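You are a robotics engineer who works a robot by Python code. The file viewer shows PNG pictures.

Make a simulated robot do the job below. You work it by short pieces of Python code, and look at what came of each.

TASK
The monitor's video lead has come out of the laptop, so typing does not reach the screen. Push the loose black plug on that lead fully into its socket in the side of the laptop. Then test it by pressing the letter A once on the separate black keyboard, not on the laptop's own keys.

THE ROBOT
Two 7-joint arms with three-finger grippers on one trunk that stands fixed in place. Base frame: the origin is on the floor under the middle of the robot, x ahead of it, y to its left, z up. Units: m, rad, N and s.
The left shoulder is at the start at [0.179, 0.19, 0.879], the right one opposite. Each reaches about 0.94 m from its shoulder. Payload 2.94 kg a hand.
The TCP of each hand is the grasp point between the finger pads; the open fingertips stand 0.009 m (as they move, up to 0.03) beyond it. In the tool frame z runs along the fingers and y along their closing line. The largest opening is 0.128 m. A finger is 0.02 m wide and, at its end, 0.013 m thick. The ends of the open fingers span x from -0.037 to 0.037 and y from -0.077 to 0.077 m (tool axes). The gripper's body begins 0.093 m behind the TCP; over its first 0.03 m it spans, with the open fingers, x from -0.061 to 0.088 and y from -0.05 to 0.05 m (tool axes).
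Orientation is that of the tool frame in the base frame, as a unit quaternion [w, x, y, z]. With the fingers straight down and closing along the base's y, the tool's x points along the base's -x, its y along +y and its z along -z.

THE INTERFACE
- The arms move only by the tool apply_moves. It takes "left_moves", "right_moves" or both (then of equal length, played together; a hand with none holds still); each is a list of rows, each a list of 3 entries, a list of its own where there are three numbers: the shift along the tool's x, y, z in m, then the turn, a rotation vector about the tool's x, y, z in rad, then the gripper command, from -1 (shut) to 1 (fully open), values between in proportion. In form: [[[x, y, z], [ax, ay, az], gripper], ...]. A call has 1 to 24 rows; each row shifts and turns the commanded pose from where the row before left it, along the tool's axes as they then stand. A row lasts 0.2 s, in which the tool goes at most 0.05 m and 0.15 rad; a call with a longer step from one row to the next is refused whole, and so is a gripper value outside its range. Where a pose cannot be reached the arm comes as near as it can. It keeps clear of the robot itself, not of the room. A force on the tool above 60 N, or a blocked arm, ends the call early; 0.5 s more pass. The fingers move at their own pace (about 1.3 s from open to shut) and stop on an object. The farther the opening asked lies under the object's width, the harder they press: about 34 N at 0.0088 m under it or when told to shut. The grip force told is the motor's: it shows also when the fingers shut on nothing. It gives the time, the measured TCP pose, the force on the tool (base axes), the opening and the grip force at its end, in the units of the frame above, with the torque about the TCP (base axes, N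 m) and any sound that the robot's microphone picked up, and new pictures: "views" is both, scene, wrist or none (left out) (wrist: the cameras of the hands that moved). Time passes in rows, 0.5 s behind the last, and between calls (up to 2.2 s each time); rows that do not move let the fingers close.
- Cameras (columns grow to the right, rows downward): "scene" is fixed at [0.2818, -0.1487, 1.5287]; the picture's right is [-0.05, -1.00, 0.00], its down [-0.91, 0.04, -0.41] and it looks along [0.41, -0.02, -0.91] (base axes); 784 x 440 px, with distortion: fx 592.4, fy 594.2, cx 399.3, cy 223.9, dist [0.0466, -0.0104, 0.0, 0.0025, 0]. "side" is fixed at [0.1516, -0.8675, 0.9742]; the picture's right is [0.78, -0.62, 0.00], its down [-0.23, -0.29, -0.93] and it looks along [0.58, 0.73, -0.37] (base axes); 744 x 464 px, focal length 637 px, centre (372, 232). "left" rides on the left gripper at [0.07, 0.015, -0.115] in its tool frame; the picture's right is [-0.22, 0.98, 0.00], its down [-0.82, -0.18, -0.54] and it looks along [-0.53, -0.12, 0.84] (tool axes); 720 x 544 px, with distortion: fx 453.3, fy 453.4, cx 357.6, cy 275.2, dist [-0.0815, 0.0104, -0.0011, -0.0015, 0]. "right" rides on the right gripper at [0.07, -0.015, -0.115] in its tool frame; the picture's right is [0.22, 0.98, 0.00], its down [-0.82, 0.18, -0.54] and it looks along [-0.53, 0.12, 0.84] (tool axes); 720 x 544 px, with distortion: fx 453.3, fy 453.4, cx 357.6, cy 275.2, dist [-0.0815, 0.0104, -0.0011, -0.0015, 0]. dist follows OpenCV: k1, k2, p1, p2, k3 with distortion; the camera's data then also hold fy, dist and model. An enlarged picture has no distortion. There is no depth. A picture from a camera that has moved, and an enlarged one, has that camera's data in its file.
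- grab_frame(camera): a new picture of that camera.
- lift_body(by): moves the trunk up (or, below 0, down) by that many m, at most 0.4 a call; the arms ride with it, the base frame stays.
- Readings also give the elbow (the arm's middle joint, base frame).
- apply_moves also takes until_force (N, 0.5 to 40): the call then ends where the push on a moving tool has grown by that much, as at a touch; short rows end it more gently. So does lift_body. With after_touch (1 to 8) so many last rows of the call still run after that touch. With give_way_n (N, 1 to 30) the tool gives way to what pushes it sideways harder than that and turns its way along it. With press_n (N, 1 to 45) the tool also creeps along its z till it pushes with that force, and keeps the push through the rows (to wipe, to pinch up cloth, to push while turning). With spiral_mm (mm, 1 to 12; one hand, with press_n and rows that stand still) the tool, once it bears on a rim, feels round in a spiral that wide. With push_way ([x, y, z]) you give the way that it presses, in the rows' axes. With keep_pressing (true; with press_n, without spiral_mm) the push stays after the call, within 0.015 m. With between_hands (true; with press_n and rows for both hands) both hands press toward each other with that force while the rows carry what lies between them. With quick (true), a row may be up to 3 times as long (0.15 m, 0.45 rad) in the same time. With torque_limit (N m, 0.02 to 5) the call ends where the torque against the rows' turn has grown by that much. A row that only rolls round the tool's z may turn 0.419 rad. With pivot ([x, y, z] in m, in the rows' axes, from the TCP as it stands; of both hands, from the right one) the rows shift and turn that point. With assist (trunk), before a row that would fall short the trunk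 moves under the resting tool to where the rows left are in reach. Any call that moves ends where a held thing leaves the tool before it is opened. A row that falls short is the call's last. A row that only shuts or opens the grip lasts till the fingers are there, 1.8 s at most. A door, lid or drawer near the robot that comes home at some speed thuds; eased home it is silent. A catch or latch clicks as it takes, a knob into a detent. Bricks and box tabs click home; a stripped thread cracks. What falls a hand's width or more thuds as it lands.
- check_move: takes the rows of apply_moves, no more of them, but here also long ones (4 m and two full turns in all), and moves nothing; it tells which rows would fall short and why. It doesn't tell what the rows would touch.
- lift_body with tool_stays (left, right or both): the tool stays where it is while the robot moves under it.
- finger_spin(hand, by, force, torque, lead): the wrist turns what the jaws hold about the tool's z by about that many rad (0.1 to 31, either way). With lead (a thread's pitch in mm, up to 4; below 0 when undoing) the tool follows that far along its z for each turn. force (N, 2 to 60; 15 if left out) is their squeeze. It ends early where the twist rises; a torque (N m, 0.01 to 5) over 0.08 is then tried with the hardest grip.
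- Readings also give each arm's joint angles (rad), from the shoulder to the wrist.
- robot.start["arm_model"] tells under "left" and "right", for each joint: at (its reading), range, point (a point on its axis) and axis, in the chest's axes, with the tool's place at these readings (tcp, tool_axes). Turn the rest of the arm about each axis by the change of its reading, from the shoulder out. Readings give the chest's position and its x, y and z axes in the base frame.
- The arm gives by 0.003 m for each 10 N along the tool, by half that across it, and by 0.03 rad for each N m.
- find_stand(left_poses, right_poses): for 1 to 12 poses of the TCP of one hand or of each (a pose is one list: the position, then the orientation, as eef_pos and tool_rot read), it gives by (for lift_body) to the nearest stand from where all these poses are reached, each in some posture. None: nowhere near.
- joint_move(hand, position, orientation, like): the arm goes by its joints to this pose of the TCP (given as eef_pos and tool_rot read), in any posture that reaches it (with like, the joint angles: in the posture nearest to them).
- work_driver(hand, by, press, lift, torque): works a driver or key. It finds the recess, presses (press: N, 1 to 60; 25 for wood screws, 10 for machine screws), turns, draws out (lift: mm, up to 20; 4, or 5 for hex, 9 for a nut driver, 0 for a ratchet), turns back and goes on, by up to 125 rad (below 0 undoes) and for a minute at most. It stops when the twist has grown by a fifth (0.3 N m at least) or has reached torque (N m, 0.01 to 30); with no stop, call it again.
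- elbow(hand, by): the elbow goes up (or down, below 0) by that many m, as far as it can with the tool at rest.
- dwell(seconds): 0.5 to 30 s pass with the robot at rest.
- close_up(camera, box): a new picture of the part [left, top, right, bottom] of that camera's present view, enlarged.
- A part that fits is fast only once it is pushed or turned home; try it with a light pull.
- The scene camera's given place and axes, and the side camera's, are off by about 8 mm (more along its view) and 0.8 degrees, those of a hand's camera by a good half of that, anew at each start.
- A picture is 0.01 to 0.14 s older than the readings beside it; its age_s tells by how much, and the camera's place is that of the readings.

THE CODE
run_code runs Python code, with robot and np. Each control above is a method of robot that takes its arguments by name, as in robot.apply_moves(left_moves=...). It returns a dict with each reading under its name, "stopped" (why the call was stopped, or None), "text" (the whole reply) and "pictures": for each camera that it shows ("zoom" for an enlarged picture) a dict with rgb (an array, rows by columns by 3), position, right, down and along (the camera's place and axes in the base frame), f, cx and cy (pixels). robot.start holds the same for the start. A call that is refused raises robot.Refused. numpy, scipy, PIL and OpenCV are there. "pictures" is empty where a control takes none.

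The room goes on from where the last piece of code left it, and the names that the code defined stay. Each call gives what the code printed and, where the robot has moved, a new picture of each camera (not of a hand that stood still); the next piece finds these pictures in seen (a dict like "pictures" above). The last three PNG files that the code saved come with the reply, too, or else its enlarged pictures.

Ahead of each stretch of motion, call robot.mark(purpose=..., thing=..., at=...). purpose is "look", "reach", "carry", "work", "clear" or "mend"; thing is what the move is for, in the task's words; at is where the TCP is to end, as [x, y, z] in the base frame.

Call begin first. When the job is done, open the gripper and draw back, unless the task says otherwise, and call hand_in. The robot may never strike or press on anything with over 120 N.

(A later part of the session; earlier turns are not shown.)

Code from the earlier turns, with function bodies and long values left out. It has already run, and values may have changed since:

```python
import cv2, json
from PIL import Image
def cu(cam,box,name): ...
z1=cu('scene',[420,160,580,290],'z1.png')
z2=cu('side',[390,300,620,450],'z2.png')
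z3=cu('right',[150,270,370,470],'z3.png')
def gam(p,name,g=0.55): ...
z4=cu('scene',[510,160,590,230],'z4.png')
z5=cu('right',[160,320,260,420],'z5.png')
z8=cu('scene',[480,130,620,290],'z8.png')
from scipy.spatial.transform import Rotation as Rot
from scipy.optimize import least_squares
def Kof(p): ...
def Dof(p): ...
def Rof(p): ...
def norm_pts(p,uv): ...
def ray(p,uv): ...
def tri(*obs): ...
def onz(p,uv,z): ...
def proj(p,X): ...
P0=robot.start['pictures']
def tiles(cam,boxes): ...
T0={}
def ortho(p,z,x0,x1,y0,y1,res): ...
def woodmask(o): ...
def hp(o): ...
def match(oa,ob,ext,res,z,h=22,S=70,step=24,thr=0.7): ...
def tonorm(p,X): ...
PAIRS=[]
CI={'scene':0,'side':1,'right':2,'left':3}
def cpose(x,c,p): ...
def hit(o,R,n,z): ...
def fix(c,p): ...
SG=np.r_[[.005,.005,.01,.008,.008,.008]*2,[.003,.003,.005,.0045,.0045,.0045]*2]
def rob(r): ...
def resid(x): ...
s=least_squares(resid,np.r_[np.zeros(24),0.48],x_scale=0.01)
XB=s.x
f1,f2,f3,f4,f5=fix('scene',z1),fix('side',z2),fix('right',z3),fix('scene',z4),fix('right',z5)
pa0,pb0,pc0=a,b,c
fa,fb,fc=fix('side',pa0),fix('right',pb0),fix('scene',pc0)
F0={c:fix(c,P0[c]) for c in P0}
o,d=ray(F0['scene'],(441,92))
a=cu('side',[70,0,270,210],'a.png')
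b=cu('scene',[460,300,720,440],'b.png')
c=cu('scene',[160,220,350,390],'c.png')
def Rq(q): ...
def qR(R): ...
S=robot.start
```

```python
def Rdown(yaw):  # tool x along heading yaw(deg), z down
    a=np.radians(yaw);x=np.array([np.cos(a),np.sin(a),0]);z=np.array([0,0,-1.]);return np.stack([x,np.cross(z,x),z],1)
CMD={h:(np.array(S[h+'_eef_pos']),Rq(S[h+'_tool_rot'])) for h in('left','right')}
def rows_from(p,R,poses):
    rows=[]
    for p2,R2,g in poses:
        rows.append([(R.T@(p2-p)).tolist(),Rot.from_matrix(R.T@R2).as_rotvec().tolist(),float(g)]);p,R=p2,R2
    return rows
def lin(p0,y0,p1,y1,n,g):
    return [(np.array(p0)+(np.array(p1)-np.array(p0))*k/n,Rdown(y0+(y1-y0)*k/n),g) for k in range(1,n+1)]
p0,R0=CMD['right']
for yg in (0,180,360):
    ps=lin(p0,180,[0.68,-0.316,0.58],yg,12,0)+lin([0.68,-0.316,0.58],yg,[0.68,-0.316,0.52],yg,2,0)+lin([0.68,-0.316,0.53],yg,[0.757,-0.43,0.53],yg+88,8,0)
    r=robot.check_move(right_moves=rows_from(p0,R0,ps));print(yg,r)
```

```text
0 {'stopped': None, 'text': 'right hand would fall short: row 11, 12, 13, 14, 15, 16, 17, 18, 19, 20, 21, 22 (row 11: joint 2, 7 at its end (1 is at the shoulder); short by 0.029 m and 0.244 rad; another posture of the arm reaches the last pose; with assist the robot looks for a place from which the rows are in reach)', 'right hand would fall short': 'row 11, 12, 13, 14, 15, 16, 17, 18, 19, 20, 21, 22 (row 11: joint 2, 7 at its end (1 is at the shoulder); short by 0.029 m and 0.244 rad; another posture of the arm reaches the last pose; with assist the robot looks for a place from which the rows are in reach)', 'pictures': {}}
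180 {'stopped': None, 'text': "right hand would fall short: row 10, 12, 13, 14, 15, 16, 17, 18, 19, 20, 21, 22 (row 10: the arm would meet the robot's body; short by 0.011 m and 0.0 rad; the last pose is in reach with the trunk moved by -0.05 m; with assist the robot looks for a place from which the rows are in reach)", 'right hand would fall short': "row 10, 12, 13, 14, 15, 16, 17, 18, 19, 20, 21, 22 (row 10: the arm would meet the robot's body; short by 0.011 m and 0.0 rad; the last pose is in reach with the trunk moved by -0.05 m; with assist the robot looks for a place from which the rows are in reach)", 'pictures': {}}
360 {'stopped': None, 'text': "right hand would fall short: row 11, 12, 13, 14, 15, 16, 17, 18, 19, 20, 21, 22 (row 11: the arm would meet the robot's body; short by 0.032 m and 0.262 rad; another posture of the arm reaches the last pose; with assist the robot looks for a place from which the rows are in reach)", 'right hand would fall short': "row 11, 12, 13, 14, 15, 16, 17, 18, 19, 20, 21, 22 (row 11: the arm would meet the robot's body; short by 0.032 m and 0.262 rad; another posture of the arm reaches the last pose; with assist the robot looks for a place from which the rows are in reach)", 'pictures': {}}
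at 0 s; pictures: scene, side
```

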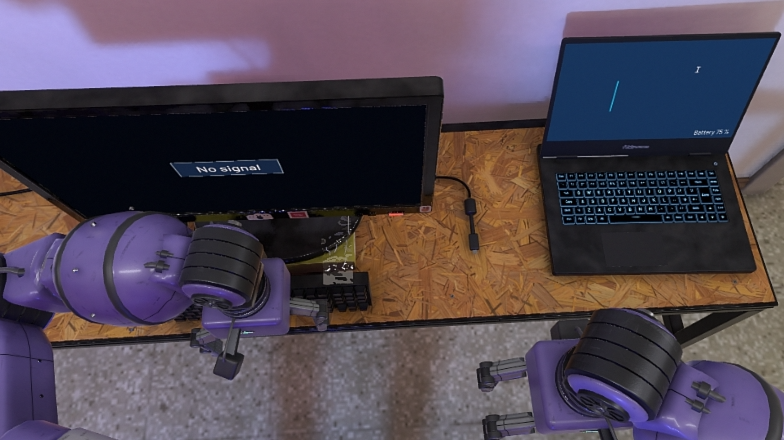

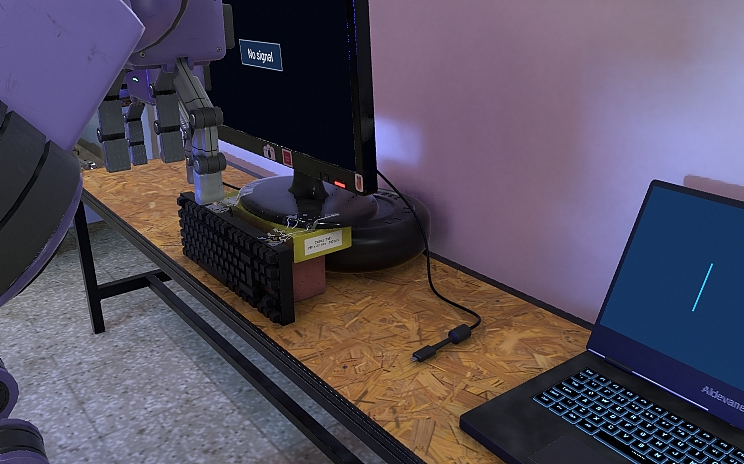

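```python
AM=S['arm_model']
def chest_of(r): return np.array(r['chest position']),np.array(r['chest axes']).T
CH=chest_of(S)
def fk(h,q,ch=None,allp=False):
    cp,cR=ch or CH;m=AM[h];R=np.eye(3);t=np.zeros(3);pts=[];axs=[]
    for i in range(7):
        a=np.array(m['axis'][i]);a/=np.linalg.norm(a);p=np.array(m['point'][i])
        pts.append(cp+cR@(R@p+t));axs.append(cR@R@a)
        Ri=Rot.from_rotvec(a*(q[i]-m['at'][i])).as_matrix()
        t=R@(p-Ri@p)+t;R=R@Ri
    P=cp+cR@(R@np.array(m['tcp'])+t);RR=cR@R@np.array(m['tool_axes']).T
    return (P,RR,np.array(pts),np.array(axs)) if allp else (P,RR)
for h in('left','right'):
    o=fk(h,S[h+'_joint angles'],allp=True);print(*o,sep='\n')
def ik(h,P,R,q0,ch=None,w=0.002):
    lo,hi=np.array(AM[h]['range']).T
    def f(q):
        p,r=fk(h,q,ch);return np.r_[(p-P),0.3*Rot.from_matrix(R.T@r).as_rotvec(),w*(q-q0)]
    s=least_squares(f,np.clip(q0,lo+1e-3,hi-1e-3),bounds=(lo,hi));return s.x,np.linalg.norm(s.fun[:6])
rng=np.random.default_rng(0)
lo,hi=np.array(AM['right']['range']).T
for P,y in(([0.68,-0.316,0.52],0),([0.757,-0.43,0.53],88)):
    print(P,y);sol=[]
    for k in range(30):
        q,e=ik('right',np.array(P),Rdown(y),rng.uniform(lo,hi))
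        if e<0.002: sol.append(np.r_[q,fk('right',q,allp=True)[2][3]])
    sol=np.array(sol);print(sol[np.argsort(sol[:,2])].round(2))
for y in(0,180):
    print(robot.find_stand(right_poses=[[0.68,-0.316,0.52]+qR(Rdown(y)),[0.757,-0.44,0.53]+qR(Rdown(y+88))]))
```

```text
[0.4892 0.0097 0.7287]
[[-1.      0.0003 -0.0004]
 [ 0.0002  1.      0.0008]
 [ 0.0004  0.0008 -1.    ]]
[[0.1459 0.1261 0.873 ]
 [0.1804 0.19   0.8797]
 [0.278  0.2344 0.8586]
 [0.5197 0.3127 0.8218]
 [0.5309 0.2122 0.8698]
 [0.4893 0.0094 0.9666]
 [0.4892 0.0095 0.9117]]
[[-0.2105 -0.9553 -0.2076]
 [ 0.3174 -0.2676  0.9097]
 [-0.8933 -0.4063  0.1922]
 [ 0.0019 -0.4312 -0.9022]
 [ 0.182   0.8873 -0.4237]
 [-0.9795  0.2011  0.0005]
 [ 0.0004 -0.0008  0.9999]]
[ 0.3569 -0.3341  0.8202]
[[-1.     -0.0009  0.0005]
 [-0.001   1.     -0.0005]
 [-0.0005 -0.0005 -1.    ]]
[[ 0.1458 -0.1251  0.873 ]
 [ 0.1449 -0.1981  0.8739]
 [ 0.1438 -0.3072  0.8756]
 [ 0.165  -0.5619  0.8998]
 [ 0.2382 -0.5033  0.961 ]
 [ 0.3569 -0.334   1.0582]
 [ 0.3569 -0.3341  1.0032]]
[[ 0.2101 -0.9554  0.2076]
 [-0.6598  0.0181  0.7511]
 [-0.0101 -0.9998  0.0152]
 [-0.6493  0.0182  0.7602]
 [ 0.5194  0.7408  0.4259]
 [ 0.8186 -0.5743  0.0007]
 [ 0.0005 -0.0005 -0.9999]]
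[0.68, -0.316, 0.52] 0
[[ 2.68  1.26 -2.57  1.6  -1.09  0.75  0.49  0.46 -0.41  0.99]
 [ 2.25  1.44 -1.87  1.61 -1.44  1.06  0.62  0.42 -0.46  0.92]
 [ 2.06  1.46 -1.6   1.61 -1.52  1.16  0.63  0.41 -0.47  0.89]
 [ 1.26  1.02 -0.21  1.59  1.   -1.84 -2.69  0.37 -0.44  0.69]
 [ 1.25  1.01 -0.19  1.59  0.98 -1.86 -2.7   0.37 -0.43  0.68]
 [ 1.25  1.   -0.18  1.59 -2.17  1.86  0.44  0.37 -0.43  0.68]
 [ 1.23  0.82  0.02  1.59 -2.39  2.01  0.3   0.37 -0.39  0.64]
 [-0.49  2.57  0.62  1.45 -0.97  0.81  0.4   0.43 -0.39  0.98]
 [-0.71  2.45  0.99  1.44 -1.23  0.96  0.5   0.42 -0.43  0.94]
 [-0.71  2.45  0.99  1.44 -1.23  0.97  0.5   0.42 -0.43  0.94]
 [ 1.66  0.03  1.03  1.61  2.4   2.01 -0.79  0.44 -0.11  0.64]
 [ 1.66  0.03  1.03  1.61  2.4   2.01 -0.79  0.44 -0.11  0.64]
 [-0.74  2.44  1.04  1.44 -1.26  0.99  0.51  0.42 -0.43  0.94]
 [-0.76  2.44  1.06  1.44 -1.27  0.99  0.51  0.42 -0.43  0.93]
 [ 2.14 -0.07  1.71  1.61 -1.27 -1.55  2.07  0.49 -0.03  0.77]
 [ 2.14 -0.07  1.71  1.61  1.87  1.55 -1.08  0.49 -0.03  0.77]
 [ 2.18 -0.07  1.77  1.61 -1.3  -1.51  2.05  0.5  -0.03  0.79]
 [ 2.6   0.19  2.42  1.6   1.36  0.97 -1.1   0.53 -0.08  0.94]
 [ 2.65  0.26  2.51  1.6   1.26  0.88 -1.07  0.53 -0.1   0.96]]
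[0.757, -0.43, 0.53] 88
[[ 2.34  1.3  -2.15  1.06  2.12 -1.05  1.68  0.46 -0.43  0.92]
 [ 2.25  1.33 -1.96  1.06  2.   -1.11  1.71  0.45 -0.44  0.91]
 [ 2.12  1.35 -1.71  1.07 -1.28  1.18 -1.39  0.44 -0.44  0.89]
 [ 2.03  1.35 -1.55  1.07  1.78 -1.24  1.76  0.44 -0.45  0.87]
 [ 1.98  1.35 -1.47  1.07  1.73 -1.26  1.77  0.43 -0.45  0.86]
 [ 1.98  1.35 -1.46  1.07 -1.41  1.26 -1.37  0.43 -0.45  0.86]
 [ 1.97  1.35 -1.45  1.07  1.73 -1.27  1.77  0.43 -0.45  0.86]
 [ 1.8   1.32 -1.12  1.06 -1.58  1.38 -1.37  0.43 -0.45  0.83]
 [ 1.75  1.31 -1.02  1.06  1.5  -1.41  1.77  0.42 -0.45  0.82]
 [ 1.55  1.17 -0.53  1.05  1.19 -1.61  1.73  0.42 -0.44  0.77]
 [ 1.47  0.89  0.07  1.05 -2.52  1.86 -1.61  0.43 -0.39  0.7 ]
 [ 1.48  0.83  0.18  1.05  0.5  -1.89  1.47  0.43 -0.37  0.69]
 [ 1.51  0.72  0.37  1.05  0.25 -1.94  1.35  0.45 -0.34  0.68]
 [ 1.51  0.7   0.4   1.05  0.22 -1.94  1.33  0.45 -0.34  0.67]
 [ 1.59  0.57  0.64  1.05 -0.1  -1.95  1.16  0.46 -0.29  0.67]
 [ 1.64  0.51  0.78  1.06  2.86  1.94 -2.07  0.47 -0.27  0.68]
 [ 1.73  0.44  0.97  1.06  2.62  1.89 -2.2   0.49 -0.24  0.69]
 [-0.97  2.57  1.26  0.79  2.04 -1.17  1.61  0.44 -0.4   0.88]
 [-0.98  2.57  1.28  0.78 -1.11  1.18 -1.53  0.44 -0.4   0.88]
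 [-0.98  2.57  1.28  0.78  2.03 -1.18  1.61  0.44 -0.4   0.88]
 [ 2.03  0.33  1.56  1.07  1.98  1.61 -2.45  0.53 -0.18  0.77]
 [ 2.15  0.34  1.77  1.07 -1.36 -1.49  0.66  0.54 -0.18  0.8 ]
 [ 2.16  0.35  1.8   1.07 -1.39 -1.47  0.65  0.54 -0.18  0.81]
 [ 2.51  0.61  2.57  1.05 -2.23 -1.    0.77  0.54 -0.23  0.93]]
{'stopped': None, 'text': 'by: 0.0', 'by': 0.0, 'pictures': {}}
{'stopped': None, 'text': 'by: None', 'by': None, 'pictures': {}}
at 0 s; pictures: scene, side
```

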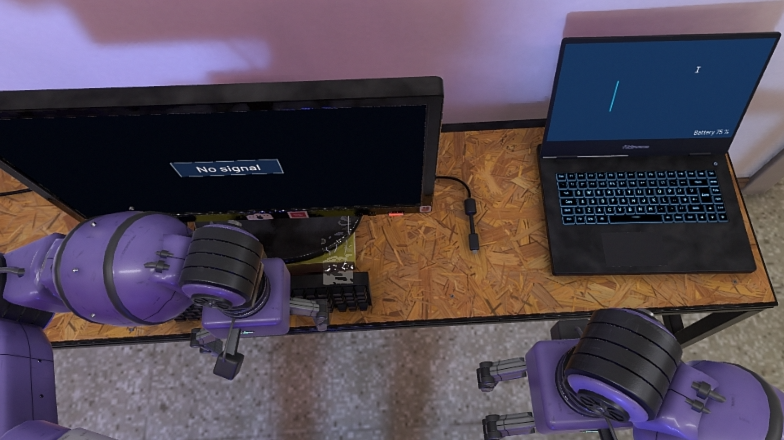

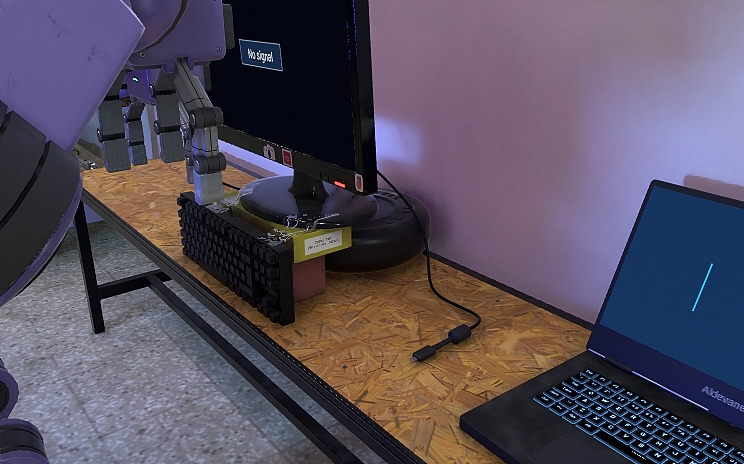

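```python
for P,y in(([0.68,-0.316,0.52],180),([0.757,-0.44,0.53],268),([0.757,-0.40,0.53],268)):
    print(robot.find_stand(right_poses=[P+qR(Rdown(y))])['text'])
def bez(cps,n):
    cps=[np.array(c,float) for c in cps];out=[]
    ts=np.linspace(0,1,400);pts=[]
    for t in ts:
        c=cps
        while len(c)>1: c=[(1-t)*a+t*b for a,b in zip(c[:-1],c[1:])]
        pts.append(c[0])
    pts=np.array(pts);L=np.r_[0,np.cumsum(np.linalg.norm(np.diff(pts,axis=0),axis=1))]
    return [np.array([np.interp(L[-1]*k/n,L,pts[:,i]) for i in range(3)]) for k in range(1,n+1)]
for cp in ([0.42,-0.33,0.64],[0.36,-0.33,0.62],[0.40,-0.25,0.64],[0.45,-0.25,0.7]):
    ps=[(p,Rdown(180),0) for p in bez([p0,cp,[0.68,-0.316,0.60]],12)]+lin([0.68,-0.316,0.60],180,[0.68,-0.316,0.52],180,2,0)+lin([0.68,-0.316,0.53],180,[0.757,-0.44,0.53],268,10,0)
    print(cp,robot.check_move(right_moves=rows_from(p0,R0,ps))['text'])
```

```text
by: 0.0
by: None
by: 0.0
[0.42, -0.33, 0.64] right hand would fall short: row 11, 12, 13, 14, 15, 16, 17, 18, 19, 20, 21, 22, 23, 24 (row 11: the arm would meet the robot's body; short by 0.022 m and 0.0 rad; another posture of the arm reaches the last pose; with assist the robot looks for a place from which the rows are in reach)
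[0.36, -0.33, 0.62] right hand would fall short: row 11, 12, 13, 14, 15, 16, 17, 18, 19, 20, 21, 22, 23, 24 (row 11: the arm would meet the robot's body; short by 0.012 m and 0.0 rad; the last pose is in reach with the trunk moved by -0.05 m; with assist the robot looks for a place from which the rows are in reach)
[0.4, -0.25, 0.64] right hand would fall short: row 11, 12, 13, 14, 15, 16, 17, 18, 19, 20, 21, 22, 23, 24 (row 11: the arm would meet the robot's body; short by 0.021 m and 0.0 rad; the last pose is in reach with the trunk moved by -0.05 m; with assist the robot looks for a place from which the rows are in reach)
[0.45, -0.25, 0.7] right hand would fall short: row 11, 12, 13, 14, 15, 16, 17, 18, 19, 20, 21, 22, 23, 24 (row 11: the arm would meet the robot's body; short by 0.034 m and 0.0 rad; the last pose is in reach with the trunk moved by -0.05 m; with assist the robot looks for a place from which the rows are in reach)
at 0 s; pictures: scene, side
```

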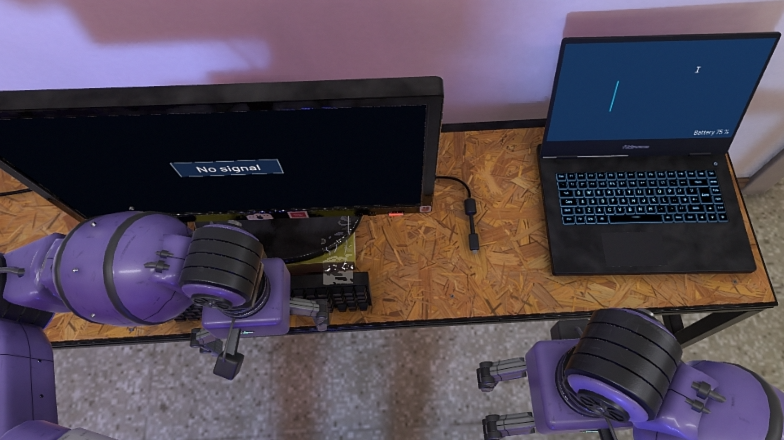

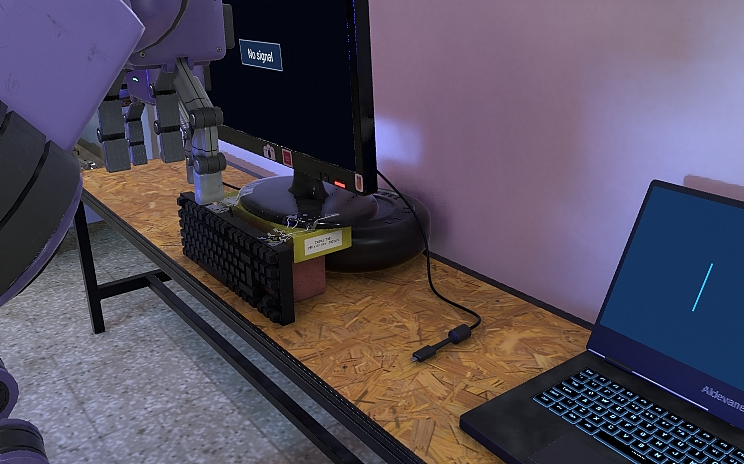

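```python
q0=np.array(S['right_joint angles'])
for tgt in ([0.58,-0.33,0.64],[0.52,-0.33,0.66]):
  for like in ([2.0,1.46,-1.6,1.9,1.6,-1.4,0.63],[1.5,1.4,-0.8,1.9,1.4,-1.7,0.6]):
    q1,e=ik('right',np.array(tgt),Rdown(180),np.array(like));print(tgt,q1,e)
    for t in np.linspace(0,1,7):
        P,R,pts,_=fk('right',q0+(q1-q0)*t,allp=True);print('  ',P,R[:,2],pts[3],pts[5])
```

```text
[0.58, -0.33, 0.64] [ 2.1412  1.7995 -1.462   2.0287  1.6796 -1.3539  0.7187] 6.96115687740791e-06
   [ 0.3569 -0.3341  0.8202] [ 0.0005 -0.0005 -1.    ] [ 0.165  -0.5619  0.8998] [ 0.3569 -0.334   1.0582]
   [ 0.4059 -0.303   0.7855] [-0.0335  0.1123 -0.9931] [ 0.2107 -0.5581  0.8789] [ 0.4139 -0.3297  1.0218]
   [ 0.4515 -0.2745  0.7533] [-0.0617  0.1598 -0.9852] [ 0.2537 -0.5492  0.8753] [ 0.4663 -0.3125  0.9878]
   [ 0.4928 -0.2579  0.7223] [-0.0722  0.1559 -0.9851] [ 0.2878 -0.5388  0.8859] [ 0.51   -0.295   0.9568]
   [ 0.5295 -0.2608  0.6927] [-0.061   0.1177 -0.9911] [ 0.3091 -0.5299  0.9055] [ 0.544  -0.2887  0.9286]
   [ 0.5598 -0.2858  0.6654] [-0.0333  0.0613 -0.9975] [ 0.3167 -0.5244  0.9278] [ 0.5678 -0.3004  0.9028]
   [ 0.58 -0.33  0.64] [-0. -0. -1.] [ 0.3121 -0.5231  0.947 ] [ 0.58  -0.33   0.878]
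[0.58, -0.33, 0.64] [ 1.4571  1.7374 -0.6817  2.0088  1.6413 -1.4811  0.7289] 1.5623522536787063e-05
   [ 0.3569 -0.3341  0.8202] [ 0.0005 -0.0005 -1.    ] [ 0.165  -0.5619  0.8998] [ 0.3569 -0.334   1.0582]
   [ 0.4009 -0.3168  0.7924] [-0.0177  0.0889 -0.9958] [ 0.1972 -0.5599  0.8831] [ 0.4051 -0.338   1.0294]
   [ 0.4436 -0.301   0.7631] [-0.0326  0.1369 -0.99  ] [ 0.2287 -0.5549  0.875 ] [ 0.4514 -0.3336  0.9987]
   [ 0.4838 -0.2906  0.7322] [-0.0396  0.1466 -0.9884] [ 0.2574 -0.5483  0.8748] [ 0.4933 -0.3255  0.9675]
   [ 0.5206 -0.2899  0.7004] [-0.0358  0.1231 -0.9917] [ 0.2811 -0.5412  0.881 ] [ 0.5291 -0.3192  0.9365]
   [ 0.5531 -0.3024  0.6691] [-0.0215  0.0721 -0.9971] [ 0.2987 -0.5348  0.8921] [ 0.5582 -0.3195  0.9064]
   [ 0.58 -0.33  0.64] [-0. -0. -1.] [ 0.3095 -0.5297  0.9059] [ 0.5801 -0.33    0.878 ]
[0.52, -0.33, 0.66] [ 2.1611  1.9505 -1.4488  2.2213  1.7022 -1.3677  0.7642] 1.1618509327515984e-05
   [ 0.3569 -0.3341  0.8202] [ 0.0005 -0.0005 -1.    ] [ 0.165  -0.5619  0.8998] [ 0.3569 -0.334   1.0582]
   [ 0.4001 -0.2981  0.7855] [-0.032   0.0731 -0.9968] [ 0.2152 -0.557   0.8869] [ 0.4077 -0.3155  1.0228]
   [ 0.4368 -0.2696  0.7563] [-0.0547  0.0841 -0.9949] [ 0.2564 -0.5476  0.8937] [ 0.4498 -0.2896  0.9931]
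   [ 0.468  -0.2583  0.7304] [-0.0583  0.0576 -0.9966] [ 0.2819 -0.5383  0.9133] [ 0.4819 -0.272   0.9676]
   [ 0.4942 -0.2682  0.7074] [-0.0446  0.0208 -0.9987] [ 0.2893 -0.5325  0.9369] [ 0.5049 -0.2731  0.9451]
   [ 0.5128 -0.2956  0.6856] [-0.0222 -0.0037 -0.9997] [ 0.2803 -0.5319  0.9555] [ 0.5181 -0.2947  0.9235]
   [ 0.52 -0.33  0.66] [-0. -0. -1.] [ 0.2604 -0.5359  0.9618] [ 0.52  -0.33   0.898]
[0.52, -0.33, 0.66] [ 1.5311  1.9589 -0.8127  2.2047  1.7486 -1.3447  0.7588] 2.4812262114599755e-05
   [ 0.3569 -0.3341  0.8202] [ 0.0005 -0.0005 -1.    ] [ 0.165  -0.5619  0.8998] [ 0.3569 -0.334   1.0582]
   [ 0.3962 -0.3029  0.7899] [-0.0293  0.0691 -0.9971] [ 0.206  -0.5581  0.8932] [ 0.4031 -0.3193  1.0272]
   [ 0.43   -0.2779  0.7614] [-0.052   0.0932 -0.9942] [ 0.24   -0.5511  0.8989] [ 0.4424 -0.3     0.998 ]
   [ 0.4595 -0.2656  0.7337] [-0.06    0.0848 -0.9945] [ 0.2636 -0.5435  0.9136] [ 0.4738 -0.2857  0.9704]
   [ 0.4854 -0.2703  0.7073] [-0.0514  0.0581 -0.9969] [ 0.2748 -0.5372  0.9331] [ 0.4976 -0.2841  0.9446]
   [ 0.5066 -0.2928  0.6829] [-0.0294  0.0262 -0.9992] [ 0.2734 -0.5338  0.9527] [ 0.5136 -0.299   0.9207]
   [ 0.52 -0.33  0.66] [-0. -0. -1.] [ 0.2604 -0.5338  0.968 ] [ 0.5201 -0.3299  0.898 ]
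at 0 s; pictures: none, as the robot has not moved
```

```python
def show(r,hs=('right',)):
    print('stopped:',r['stopped'],'t',r.get('clock'))
    for h in hs:
        print(h,'pos',r[h+'_eef_pos'],'rot',r[h+'_tool_rot'],'F',r[h+'_wrist_force'],'T',r[h+'_torque'],'open',r[h+'_opening'],'gf',r[h+'_gripper_force'],'\n q',r[h+'_joint angles'],'elbow',r[h+'_elbow'])
robot.mark(purpose='reach',thing='loose black plug',at=[0.68,-0.316,0.53])
tgt=np.array([0.58,-0.333,0.64])
r=robot.joint_move(hand='right',position=tgt.tolist(),orientation=[0,0,1,0],like=[1.5,1.72,-0.72,2.0,1.63,-1.49,0.72])
print(r['text']);CMD['right']=(tgt,Rdown(180));R1=r
```

```text
Traceback (most recent call last):
  File "code14", line 7, in <module>
    r=robot.joint_move(hand='right',position=tgt.tolist(),orientation=[0,0,1,0],like=[1.5,1.72,-0.72,2.0,1.63,-1.49,0.72])
Refused: it found no way there; nothing moved
at 0 s; pictures: scene, side
```

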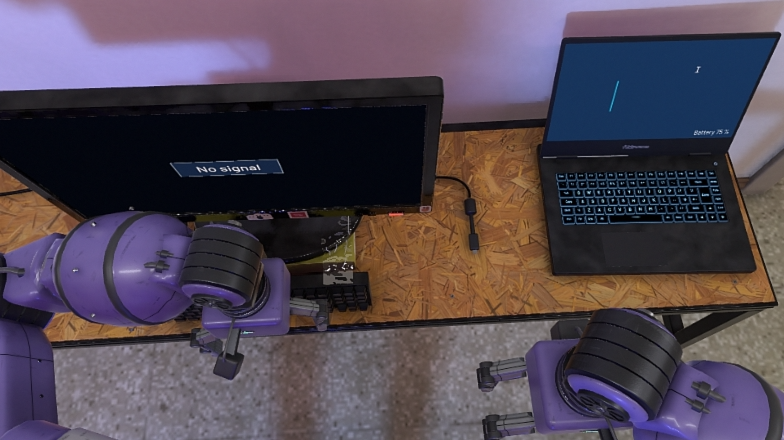

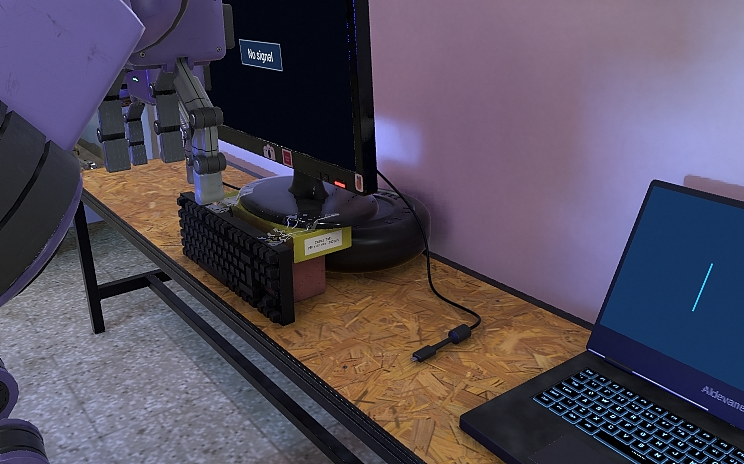

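```python
tail=lin([0.68,-0.316,0.60],180,[0.68,-0.316,0.52],180,2,0)+lin([0.68,-0.316,0.53],180,[0.757,-0.44,0.53],268,6,0)
for cps in ([[0.36,-0.33,0.55],[0.45,-0.33,0.58]],[[0.36,-0.2,0.6],[0.45,-0.25,0.6]],[[0.38,-0.5,0.65],[0.5,-0.45,0.6]],[[0.3,-0.5,0.6],[0.5,-0.5,0.6]],[[0.45,-0.5,0.7],[0.6,-0.5,0.6]],[[0.5,-0.33,0.8],[0.62,-0.33,0.75]]):
    ps=[(p,Rdown(180),0) for p in bez([p0]+cps+[[0.68,-0.316,0.60]],16)]+tail
    print(cps,robot.check_move(right_moves=rows_from(p0,R0,ps))['text'])
for P in ([0.757,-0.42,0.53],[0.757,-0.43,0.53],[0.757,-0.44,0.53],[0.757,-0.45,0.53],[0.58,-0.333,0.64]):
    print(P,[robot.find_stand(right_poses=[P+qR(Rdown(y))])['text'] for y in (268,88,180)])
```

```text
[[0.36, -0.33, 0.55], [0.45, -0.33, 0.58]] right hand would fall short: row 3, 4, 5, 6, 7, 16, 17, 18, 19, 20, 21, 22, 23, 24 (row 3: the arm would meet the robot's body; short by 0.019 m and 0.0 rad; the last pose is in reach with the trunk moved by -0.05 m; with assist the robot looks for a place from which the rows are in reach)
[[0.36, -0.2, 0.6], [0.45, -0.25, 0.6]] right hand would fall short: row 2, 3, 4, 5, 6, 7, 8, 9, 15, 16, 17, 18, 19, 20, 21, 22, 23, 24 (row 2: joint 4 at its end (1 is at the shoulder); short by 0.01 m and 0.0 rad; the last pose is in reach with the trunk moved by -0.05 m; with assist the robot looks for a place from which the rows are in reach)
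[[0.38, -0.5, 0.65], [0.5, -0.45, 0.6]] right hand would fall short: row 15, 16, 17, 18, 19, 20, 21, 22, 23, 24 (row 15: the arm would meet the robot's body; short by 0.011 m and 0.0 rad; the last pose is in reach with the trunk moved by -0.05 m; with assist the robot looks for a place from which the rows are in reach)
[[0.3, -0.5, 0.6], [0.5, -0.5, 0.6]] right hand would fall short: row 15, 16, 17, 18, 19, 20, 21, 22, 23, 24 (row 15: the arm would meet the robot's body; short by 0.01 m and 0.0 rad; the last pose is in reach with the trunk moved by -0.05 m; with assist the robot looks for a place from which the rows are in reach)
[[0.45, -0.5, 0.7], [0.6, -0.5, 0.6]] right hand would fall short: row 16, 17, 18, 19, 20, 21, 22, 23, 24 (row 16: the arm would meet the robot's body; short by 0.011 m and 0.0 rad; another posture of the arm reaches the last pose; with assist the robot looks for a place from which the rows are in reach)
[[0.5, -0.33, 0.8], [0.62, -0.33, 0.75]] right hand would fall short: row 15, 16, 17, 18, 19, 20, 21, 22, 23, 24 (row 15: the arm would meet the robot's body; short by 0.015 m and 0.0 rad; the last pose is in reach with the trunk moved by -0.05 m; with assist the robot looks for a place from which the rows are in reach)
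[0.757, -0.42, 0.53] ['by: 0.0', 'by: 0.0', 'by: 0.0']
[0.757, -0.43, 0.53] ['by: 0.0', 'by: 0.0', 'by: 0.0']
[0.757, -0.44, 0.53] ['by: None', 'by: 0.0', 'by: 0.0']
[0.757, -0.45, 0.53] ['by: None', 'by: None', 'by: None']
[0.58, -0.333, 0.64] ['by: 0.0', 'by: 0.0', 'by: 0.0']
at 0 s; pictures: scene, side
```

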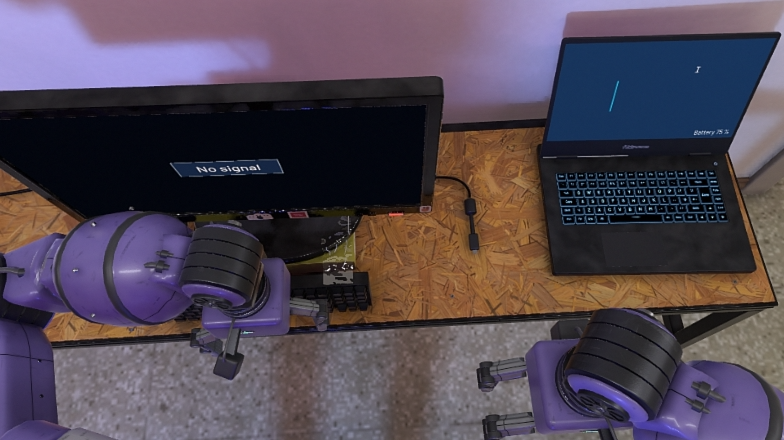

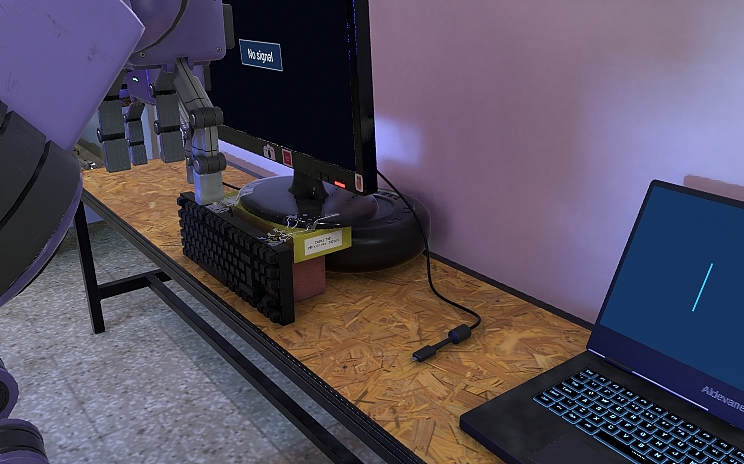

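```python
def gcmd(w): return w/0.128*2-1
LAST={}
def go(hand,poses,**kw):
    p,R=CMD[hand];rows=rows_from(p,R,poses)
    r=robot.apply_moves(**{hand+'_moves':rows},**kw)
    CMD[hand]=(np.array(poses[-1][0]),poses[-1][1]) if r['stopped'] is None else (np.array(r[hand+'_eef_pos']),Rq(r[hand+'_tool_rot']))
    LAST['r']=r;return r
robot.mark(purpose='reach',thing='loose black plug',at=[0.68,-0.316,0.53])
ps=lin(p0,180,[0.53,-0.335,0.665],180,7,gcmd(0.036))
r=go('right',ps);print(r['text'])
```

```text
clock: 2.0
left_eef_pos: [0.488, 0.0098, 0.7293]
left_tool_rot: [0.0, 0.0, 1.0, 0.0]
left_wrist_force: [0.1, 0.4, 0.5]
left_torque: [-0.02, 0.01, 0.04]
left_opening: 0.1279
left_gripper_force: 0.0
left_joint angles: [2.009, 0.866, -0.782, 2.22, 1.658, -2.009, 1.772]
left_elbow: [0.5189, 0.313, 0.8234]
right_eef_pos: [0.5303, -0.3343, 0.666]
right_tool_rot: [-0.001, -0.002, 1.0, 0.002]
right_wrist_force: [0.8, -0.8, -0.3]
right_torque: [0.03, -0.02, 0.03]
right_opening: 0.0354
right_gripper_force: 0.2
right_joint angles: [-0.211, 1.92, 0.955, 2.063, 1.745, -1.391, 0.723]
right_elbow: [0.2643, -0.5326, 0.9585]
right joints allow a turn about the tool's z of: [2.269, -3.665]
trunk travel left (down, up): [-0.097, 0.45]
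chest position: [0.1318, 0.0006, 0.8876]
chest axes: [[0.7028, 0.0, -0.7114], [0.0, 1.0, -0.0001], [0.7114, 0.0001, 0.7028]]
at 2 s; pictures: scene, right, side
```

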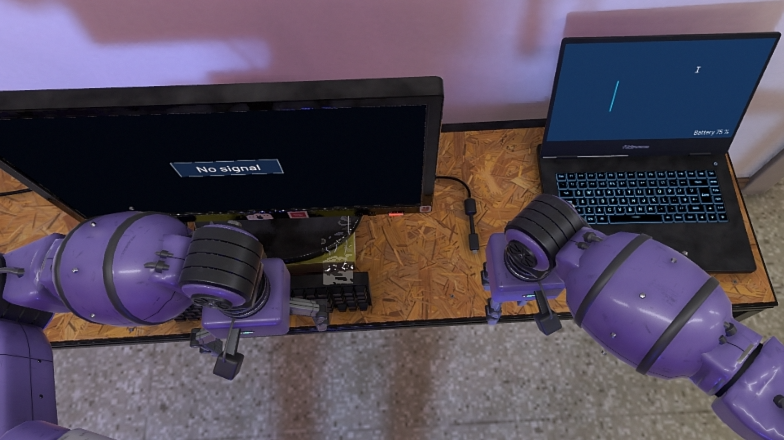

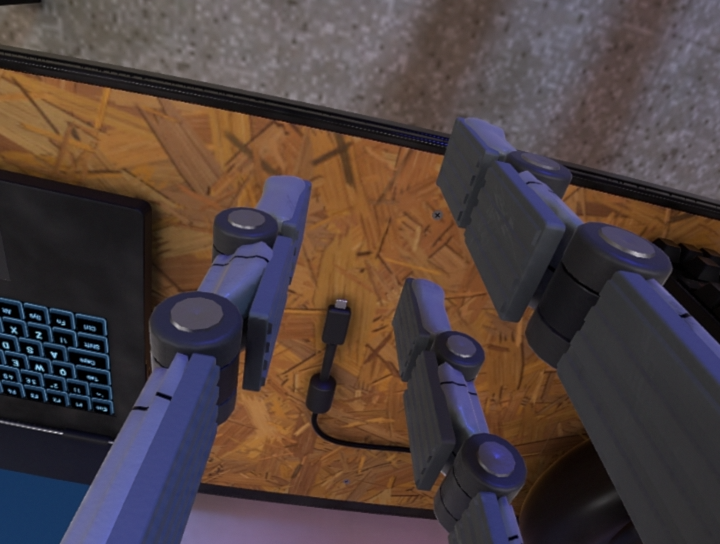

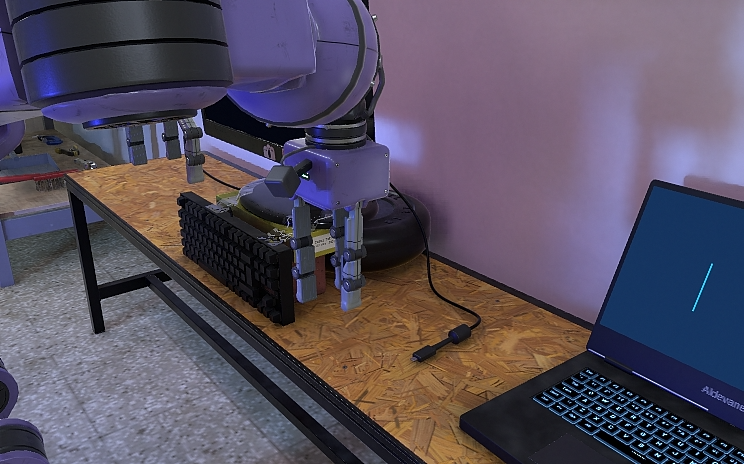

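```python
R1=r;P1=dict(seen)
a1=cu('side',[260,225,400,320],'a.png');gam(a1,'a.png')
b1=cu('right',[230,90,560,390],'b.png');gam(b1,'b.png')
c1=robot.grab_frame(camera='left')['pictures']['left'];gam(c1,'c.png')
T1=tiles('right',[[0,60,240,240],[200,100,440,280],[130,190,370,370],[190,330,430,510],[0,270,240,450],[500,170,720,340]])
s1=robot.close_up(camera='right',box=[90,320,210,410])['pictures']['zoom']
g1=robot.close_up(camera='right',box=[270,290,390,420])['pictures']['zoom']
```

```text
at 2 s; pictures: a.png, b.png, c.png
```

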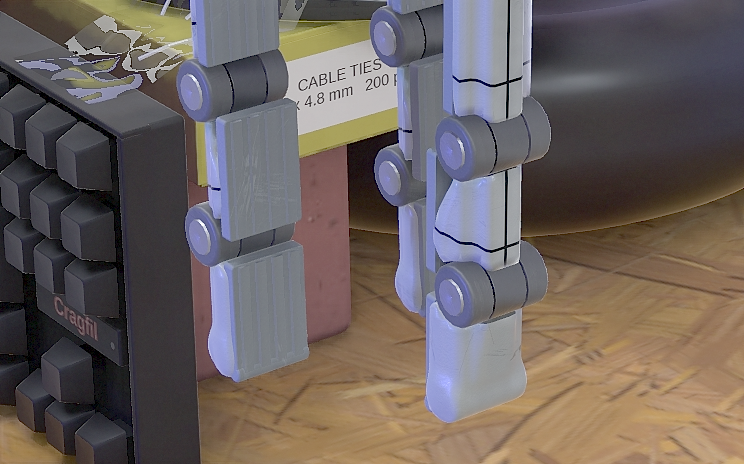

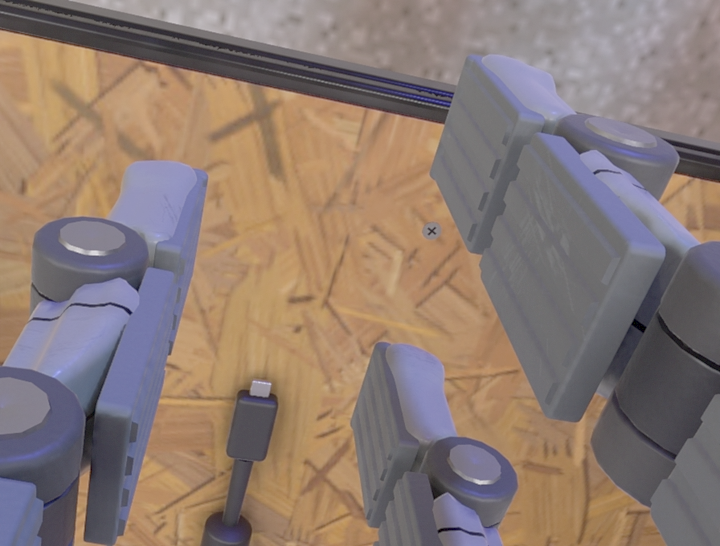

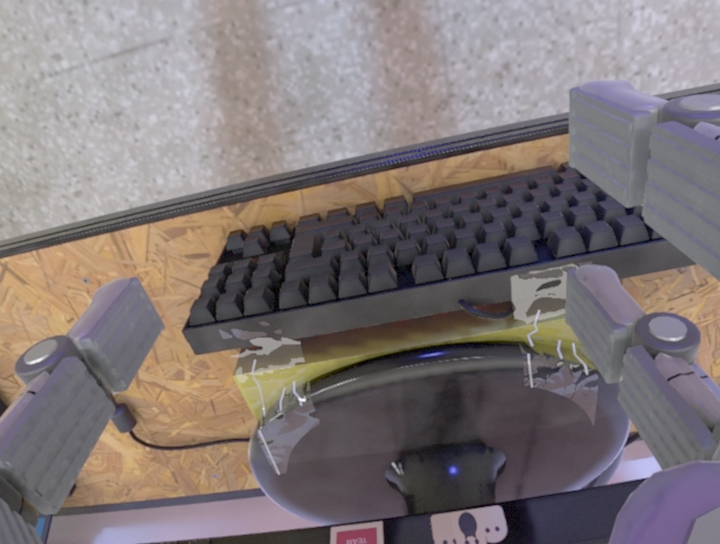

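```python
ext=(0.5,1.0,-0.9,0.6);res=0.0007
def mosaic(c,base,tl,z,ext=ext,res=res):
    def pre(p):
        q=fix(c,p);d=max(0.1,q['position'][2]-z);sg=0.4*res*q['f']/d/1.3
        if sg>0.6: q['rgb']=cv2.GaussianBlur(q['rgb'],(0,0),sg)
        return q
    o=ortho(pre(base),z,*ext,res)
    for t in tl:
        o2=ortho(pre(t),z,*ext,res);m=cv2.erode((o2.sum(2)>0).astype(np.uint8),np.ones((5,5)))>0
        both=m&(o.sum(2)>0)
        if both.sum()>100: o2=np.clip(o2*(o[both].mean()/o2[both].mean()),0,255).astype(np.uint8)
        o[m]=o2[m]
    return o
VIEWS=[]
for c in('scene','side','right','left'):
    VIEWS.append((c,P0[c],fix(c,P0[c]),mosaic(c,P0[c],T0[c],XB[24]),XB[24]))
def addview(c,base,tl):
    z=XB[24];fb=fix(c,base);o=mosaic(c,base,tl,z)
    for c2,p2,f2_,o2,z2_ in VIEWS:
        m=match(o,o2,ext,res,z,S=25,step=20)
        if len(m)<8: continue
        m[:,5]=z2_
        print(c2,len(m),(m[:,3:]-m[:,:3]).mean(0))
        PAIRS.append((c,base,tonorm(fb,m[:,:3]),c2,p2,tonorm(f2_,m[:,3:])))
    VIEWS.append((c,base,fb,o,z))
addview('right',P1['right'],T1)
# per-view small pose errors for hand cameras
def solve():
    global XB,VE
    hv=[id(v[1]) for v in VIEWS if v[0] in('right','left')]
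    def cp(x,c,p):
        o,R=cpose(x,c,p)
        if id(p) in hv:
            e=x[25+6*hv.index(id(p)):][:6];o=o+e[:3];R=Rot.from_rotvec(e[3:]).as_matrix()@R
        return o,R
    def resid(x):
        r=[]
        for ca,pa,na,cb,pb,nb in PAIRS:
            A=hit(*cp(x,ca,pa),na,x[24]);o,R=cp(x,cb,pb);Xc=(A-o)@R
            r.append(rob(((Xc[:,:2]/Xc[:,2:]-nb)/0.0005).ravel()))
        for f in EXTRA: r.append(f(x))
        r.append(x[:24]/SG);r.append(x[25:]/np.tile([.0003]*3+[.001]*3,len(hv)))
        return np.concatenate(r)
    s=least_squares(resid,np.r_[XB[:25],np.zeros(6*len(hv))],x_scale=0.01)
    XB=s.x[:25];VE=s.x[25:].reshape(-1,6)
    print(XB[:24].reshape(4,6),XB[24],np.sqrt((s.fun**2).mean()));print(VE)
    print('sd',np.sqrt(np.diag(np.linalg.inv(s.jac.T@s.jac)))[12:25])
EXTRA=[]
solve()
def tool(r,h,X): return Rq(r[h+'_tool_rot']).T@(np.array(X)-r[h+'_eef_pos'])
fa,fb=fix('side',a1),fix('right',b1)
for n,ua,ub in[('front finger tip outer',(238,382),(470,55)),('front finger tip inner',(309,357),(430,176)),('single tip',(428,410),(207,171)),('mid pad top outer',(228,118),(641,250)),('mid pad top inner',(297,100),(547,416))]:
    X,e=tri((fa,ua),(fb,ub));print(n,tool(R1,'right',X),e)
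```

```text
scene 116 [-0.0009  0.0001  0.    ]
side 127 [-0.0011  0.0001  0.    ]
right 147 [-0.001  0.     0.   ]
left 77 [-0.0013  0.0001  0.    ]
[[ 0.0114  0.0048 -0.0056 -0.0065 -0.0005  0.0063]
 [ 0.0006 -0.0099 -0.0002  0.0071 -0.0014 -0.002 ]
 [-0.0001  0.0012  0.0092 -0.0017  0.0009  0.0045]
 [ 0.0022 -0.0022 -0.0019  0.0084 -0.0005  0.0006]] 0.5006313753237295 0.5209733862098033
[[-0.     -0.     -0.      0.0005 -0.0009 -0.0004]
 [-0.      0.     -0.      0.0001  0.0004 -0.    ]
 [ 0.      0.      0.     -0.0003  0.0009  0.0003]]
sd [0.0019 0.0019 0.0029 0.0008 0.0012 0.0017 0.002  0.0019 0.0029 0.0011 0.0014 0.0018 0.0027]
front finger tip outer [0.0411 0.0206 0.0202] [0.0, 0.0]
front finger tip inner [0.0212 0.0206 0.02  ] [0.0001, 0.0001]
single tip [ 0.0136 -0.0161  0.021 ] [0.0001, 0.0001]
mid pad top outer [ 0.0404  0.0226 -0.0451] [0.0006, 0.0006]
mid pad top inner [ 0.0218  0.0221 -0.0449] [0.0002, 0.0002]
at 2 s; pictures: none, as the robot has not moved
```

```python
def crop(p,box,s,name,g=0.55,marks=None):
    im=(255*(p['rgb']/255.)**g).astype(np.uint8)[box[1]:box[3],box[0]:box[2]]
    im=cv2.resize(im,None,fx=s,fy=s,interpolation=cv2.INTER_CUBIC)
    if marks is not None:
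        for u,v in marks: cv2.drawMarker(im,(int((u-box[0]+.5)*s),int((v-box[1]+.5)*s)),(255,0,0),cv2.MARKER_CROSS,9,1)
    if name: Image.fromarray(im).save(name)
    return im
uv0=[(122,177),(128,251),(643,181),(607,246),(556,339),(528,380)]
A=np.hstack([crop(P0['right'],[60,160,160,280],5,None,marks=uv0),crop(P0['right'],[590,160,690,280],5,None,marks=uv0),crop(P0['right'],[510,320,610,440],5,None,marks=uv0)])
Image.fromarray(A).save('a.png')
fr=fix('right',P0['right'])
for uv,y in zip(uv0,[-.064,-.064,.064,.064,.064,.064]):
    o,d=ray(fr,uv);ot=tool(S,'right',o)-[0.0037,0.0022,0];dt=Rq(S['right_tool_rot']).T@d
    print(ot+dt*(y-ot[1])/dt[1])
for n,ua,ub in[('front distal joint',(200,235),(619,131)),('single distal joint',(452,296),(92,237)),('rear distal joint',(388,177),(474,463)),('single mid joint',(452,150),(3,408))]:
    X,e=tri((fa,ua),(fb,ub));print(n,tool(R1,'right',X),e)
a2=cu('side',[240,130,420,320],'b.png');gam(a2,'b.png')
a3=cu('side',[110,100,230,200],'c.png');gam(a3,'c.png')
```

```text
[ 0.0098 -0.064  -0.0027]
[-0.012  -0.064  -0.0018]
[0.036  0.064  0.0001]
[ 0.0165  0.064  -0.    ]
[-0.0168  0.064  -0.0012]
[-0.0367  0.064   0.0003]
front distal joint [ 0.0428  0.0319 -0.0135] [0.0, 0.0]
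single distal joint [ 0.0154 -0.0285 -0.0132] [0.0001, 0.0001]
rear distal joint [-0.0106  0.0325 -0.0133] [0.0002, 0.0002]
single mid joint [ 0.0154 -0.0293 -0.0488] [0.0002, 0.0002]
at 2 s; pictures: a.png, b.png, c.png
```

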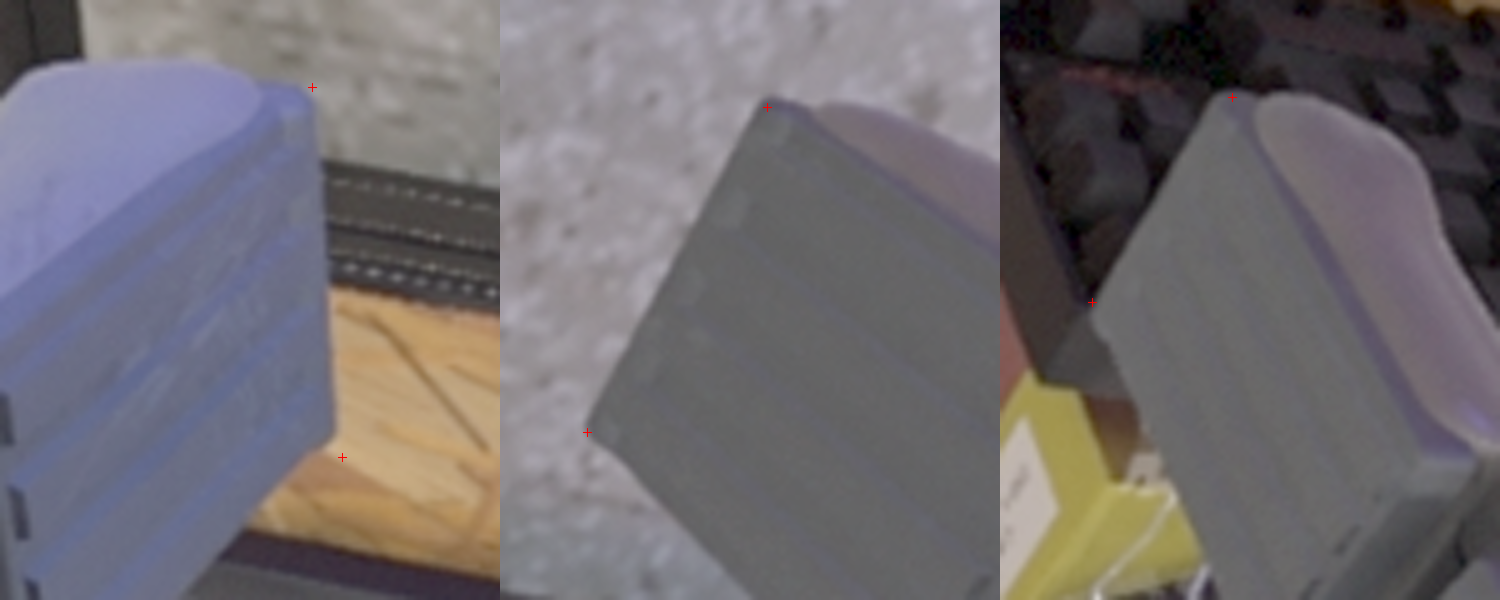

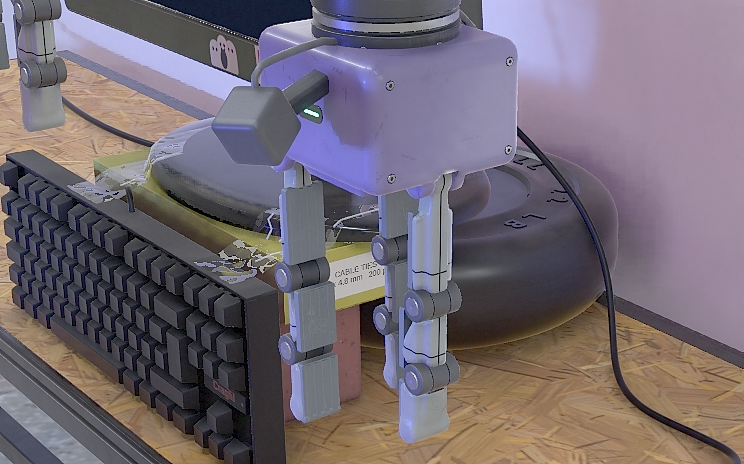

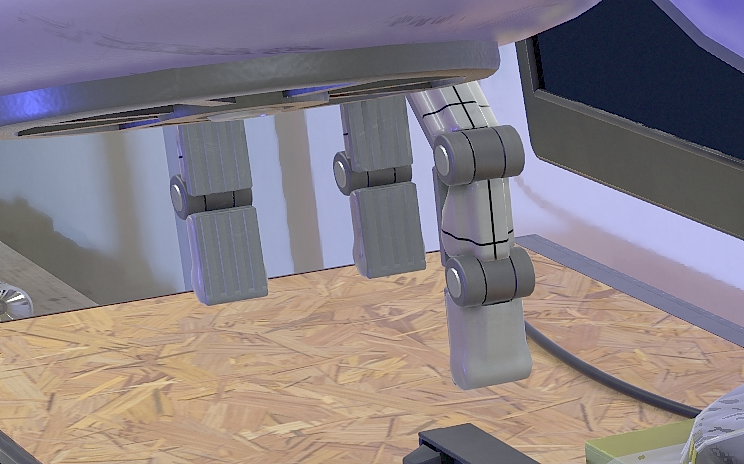

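```python
fl=fix('left',P0['left'])
uvl=[(138,276),(165,325),(570,89),(569,165),(566,267),(566,316)]
for p in (P0['left'],fl):
  for uv,y in zip(uvl,[-.064,-.064,.064,.064,.064,.064]):
    o,d=ray(p,uv);ot=tool(S,'left',o);dt=Rq(S['left_tool_rot']).T@d
    print(ot+dt*(y-ot[1])/dt[1])
fa3=fix('side',a3)
for ua,ul in [((205,306),(570,89)),((269,295),(569,165)),((368,279),(566,267)),((426,268),(566,316)),((452,382),(138,276))]:
    X,e=tri((fa3,ua),(fl,ul));print(tool(S,'left',X),e)
FT=np.array([(0.0097,-0.064,0.009),(-0.0097,-0.064,0.009),(0.0364,0.064,0.009),(0.017,0.064,0.009),(-0.017,0.064,0.009),(-0.0364,0.064,0.009)])
uv0=[(122,178),(127,248),(643,180),(607,246),(553,339),(528,382)]
for h,uv in(('right',uv0),('left',uvl)):
    p=P0[h];W=FT@Rq(S[h+'_tool_rot']).T+S[h+'_eef_pos'];n=norm_pts(p,uv)
    def f(e):
        x=XB.copy();x[6*CI[h]:6*CI[h]+3]=e;o,R=cpose(x,h,p);Xc=(W-o)@R;return ((Xc[:,:2]/Xc[:,2:]-n)*453).ravel()
    s=least_squares(f,np.zeros(3));print(h,s.x,s.fun)
```

```text
[ 0.0142 -0.064  -0.0044]
[-0.0045 -0.064  -0.0047]
[0.0378 0.064  0.0064]
[0.017  0.064  0.0063]
[-0.0175  0.064   0.0063]
[-0.0365  0.064   0.0045]
[ 0.0154 -0.064  -0.0001]
[-0.004  -0.064  -0.0003]
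[ 0.043  0.064 -0.001]
[ 0.0233  0.064  -0.0009]
[-0.0092  0.064  -0.0006]
[-0.0271  0.064  -0.0021]
[0.043  0.0648 0.0008] [0.0005, 0.0005]
[0.0228 0.0646 0.0006] [0.0001, 0.0001]
[-0.0101  0.0645  0.0007] [0.0, 0.0]
[-0.0301  0.0652  0.0007] [0.0005, 0.0005]
[ 0.0154 -0.0642  0.0003] [0.0002, 0.0002]
right [-0.0024 -0.0019  0.0191] [ 0.7163 -1.472  -0.3533 -4.537   0.1943  2.5428 -0.1882  1.4944  0.0862  1.1444 -0.6575  1.1386]
left [ 0.0032 -0.0018  0.0092] [ 0.1813 -2.0617  0.4671 -2.0314  0.0405 -0.124   0.2826 -1.4828  0.472   2.882  -1.5706  3.1331]
at 2 s; pictures: none, as the robot has not moved
```

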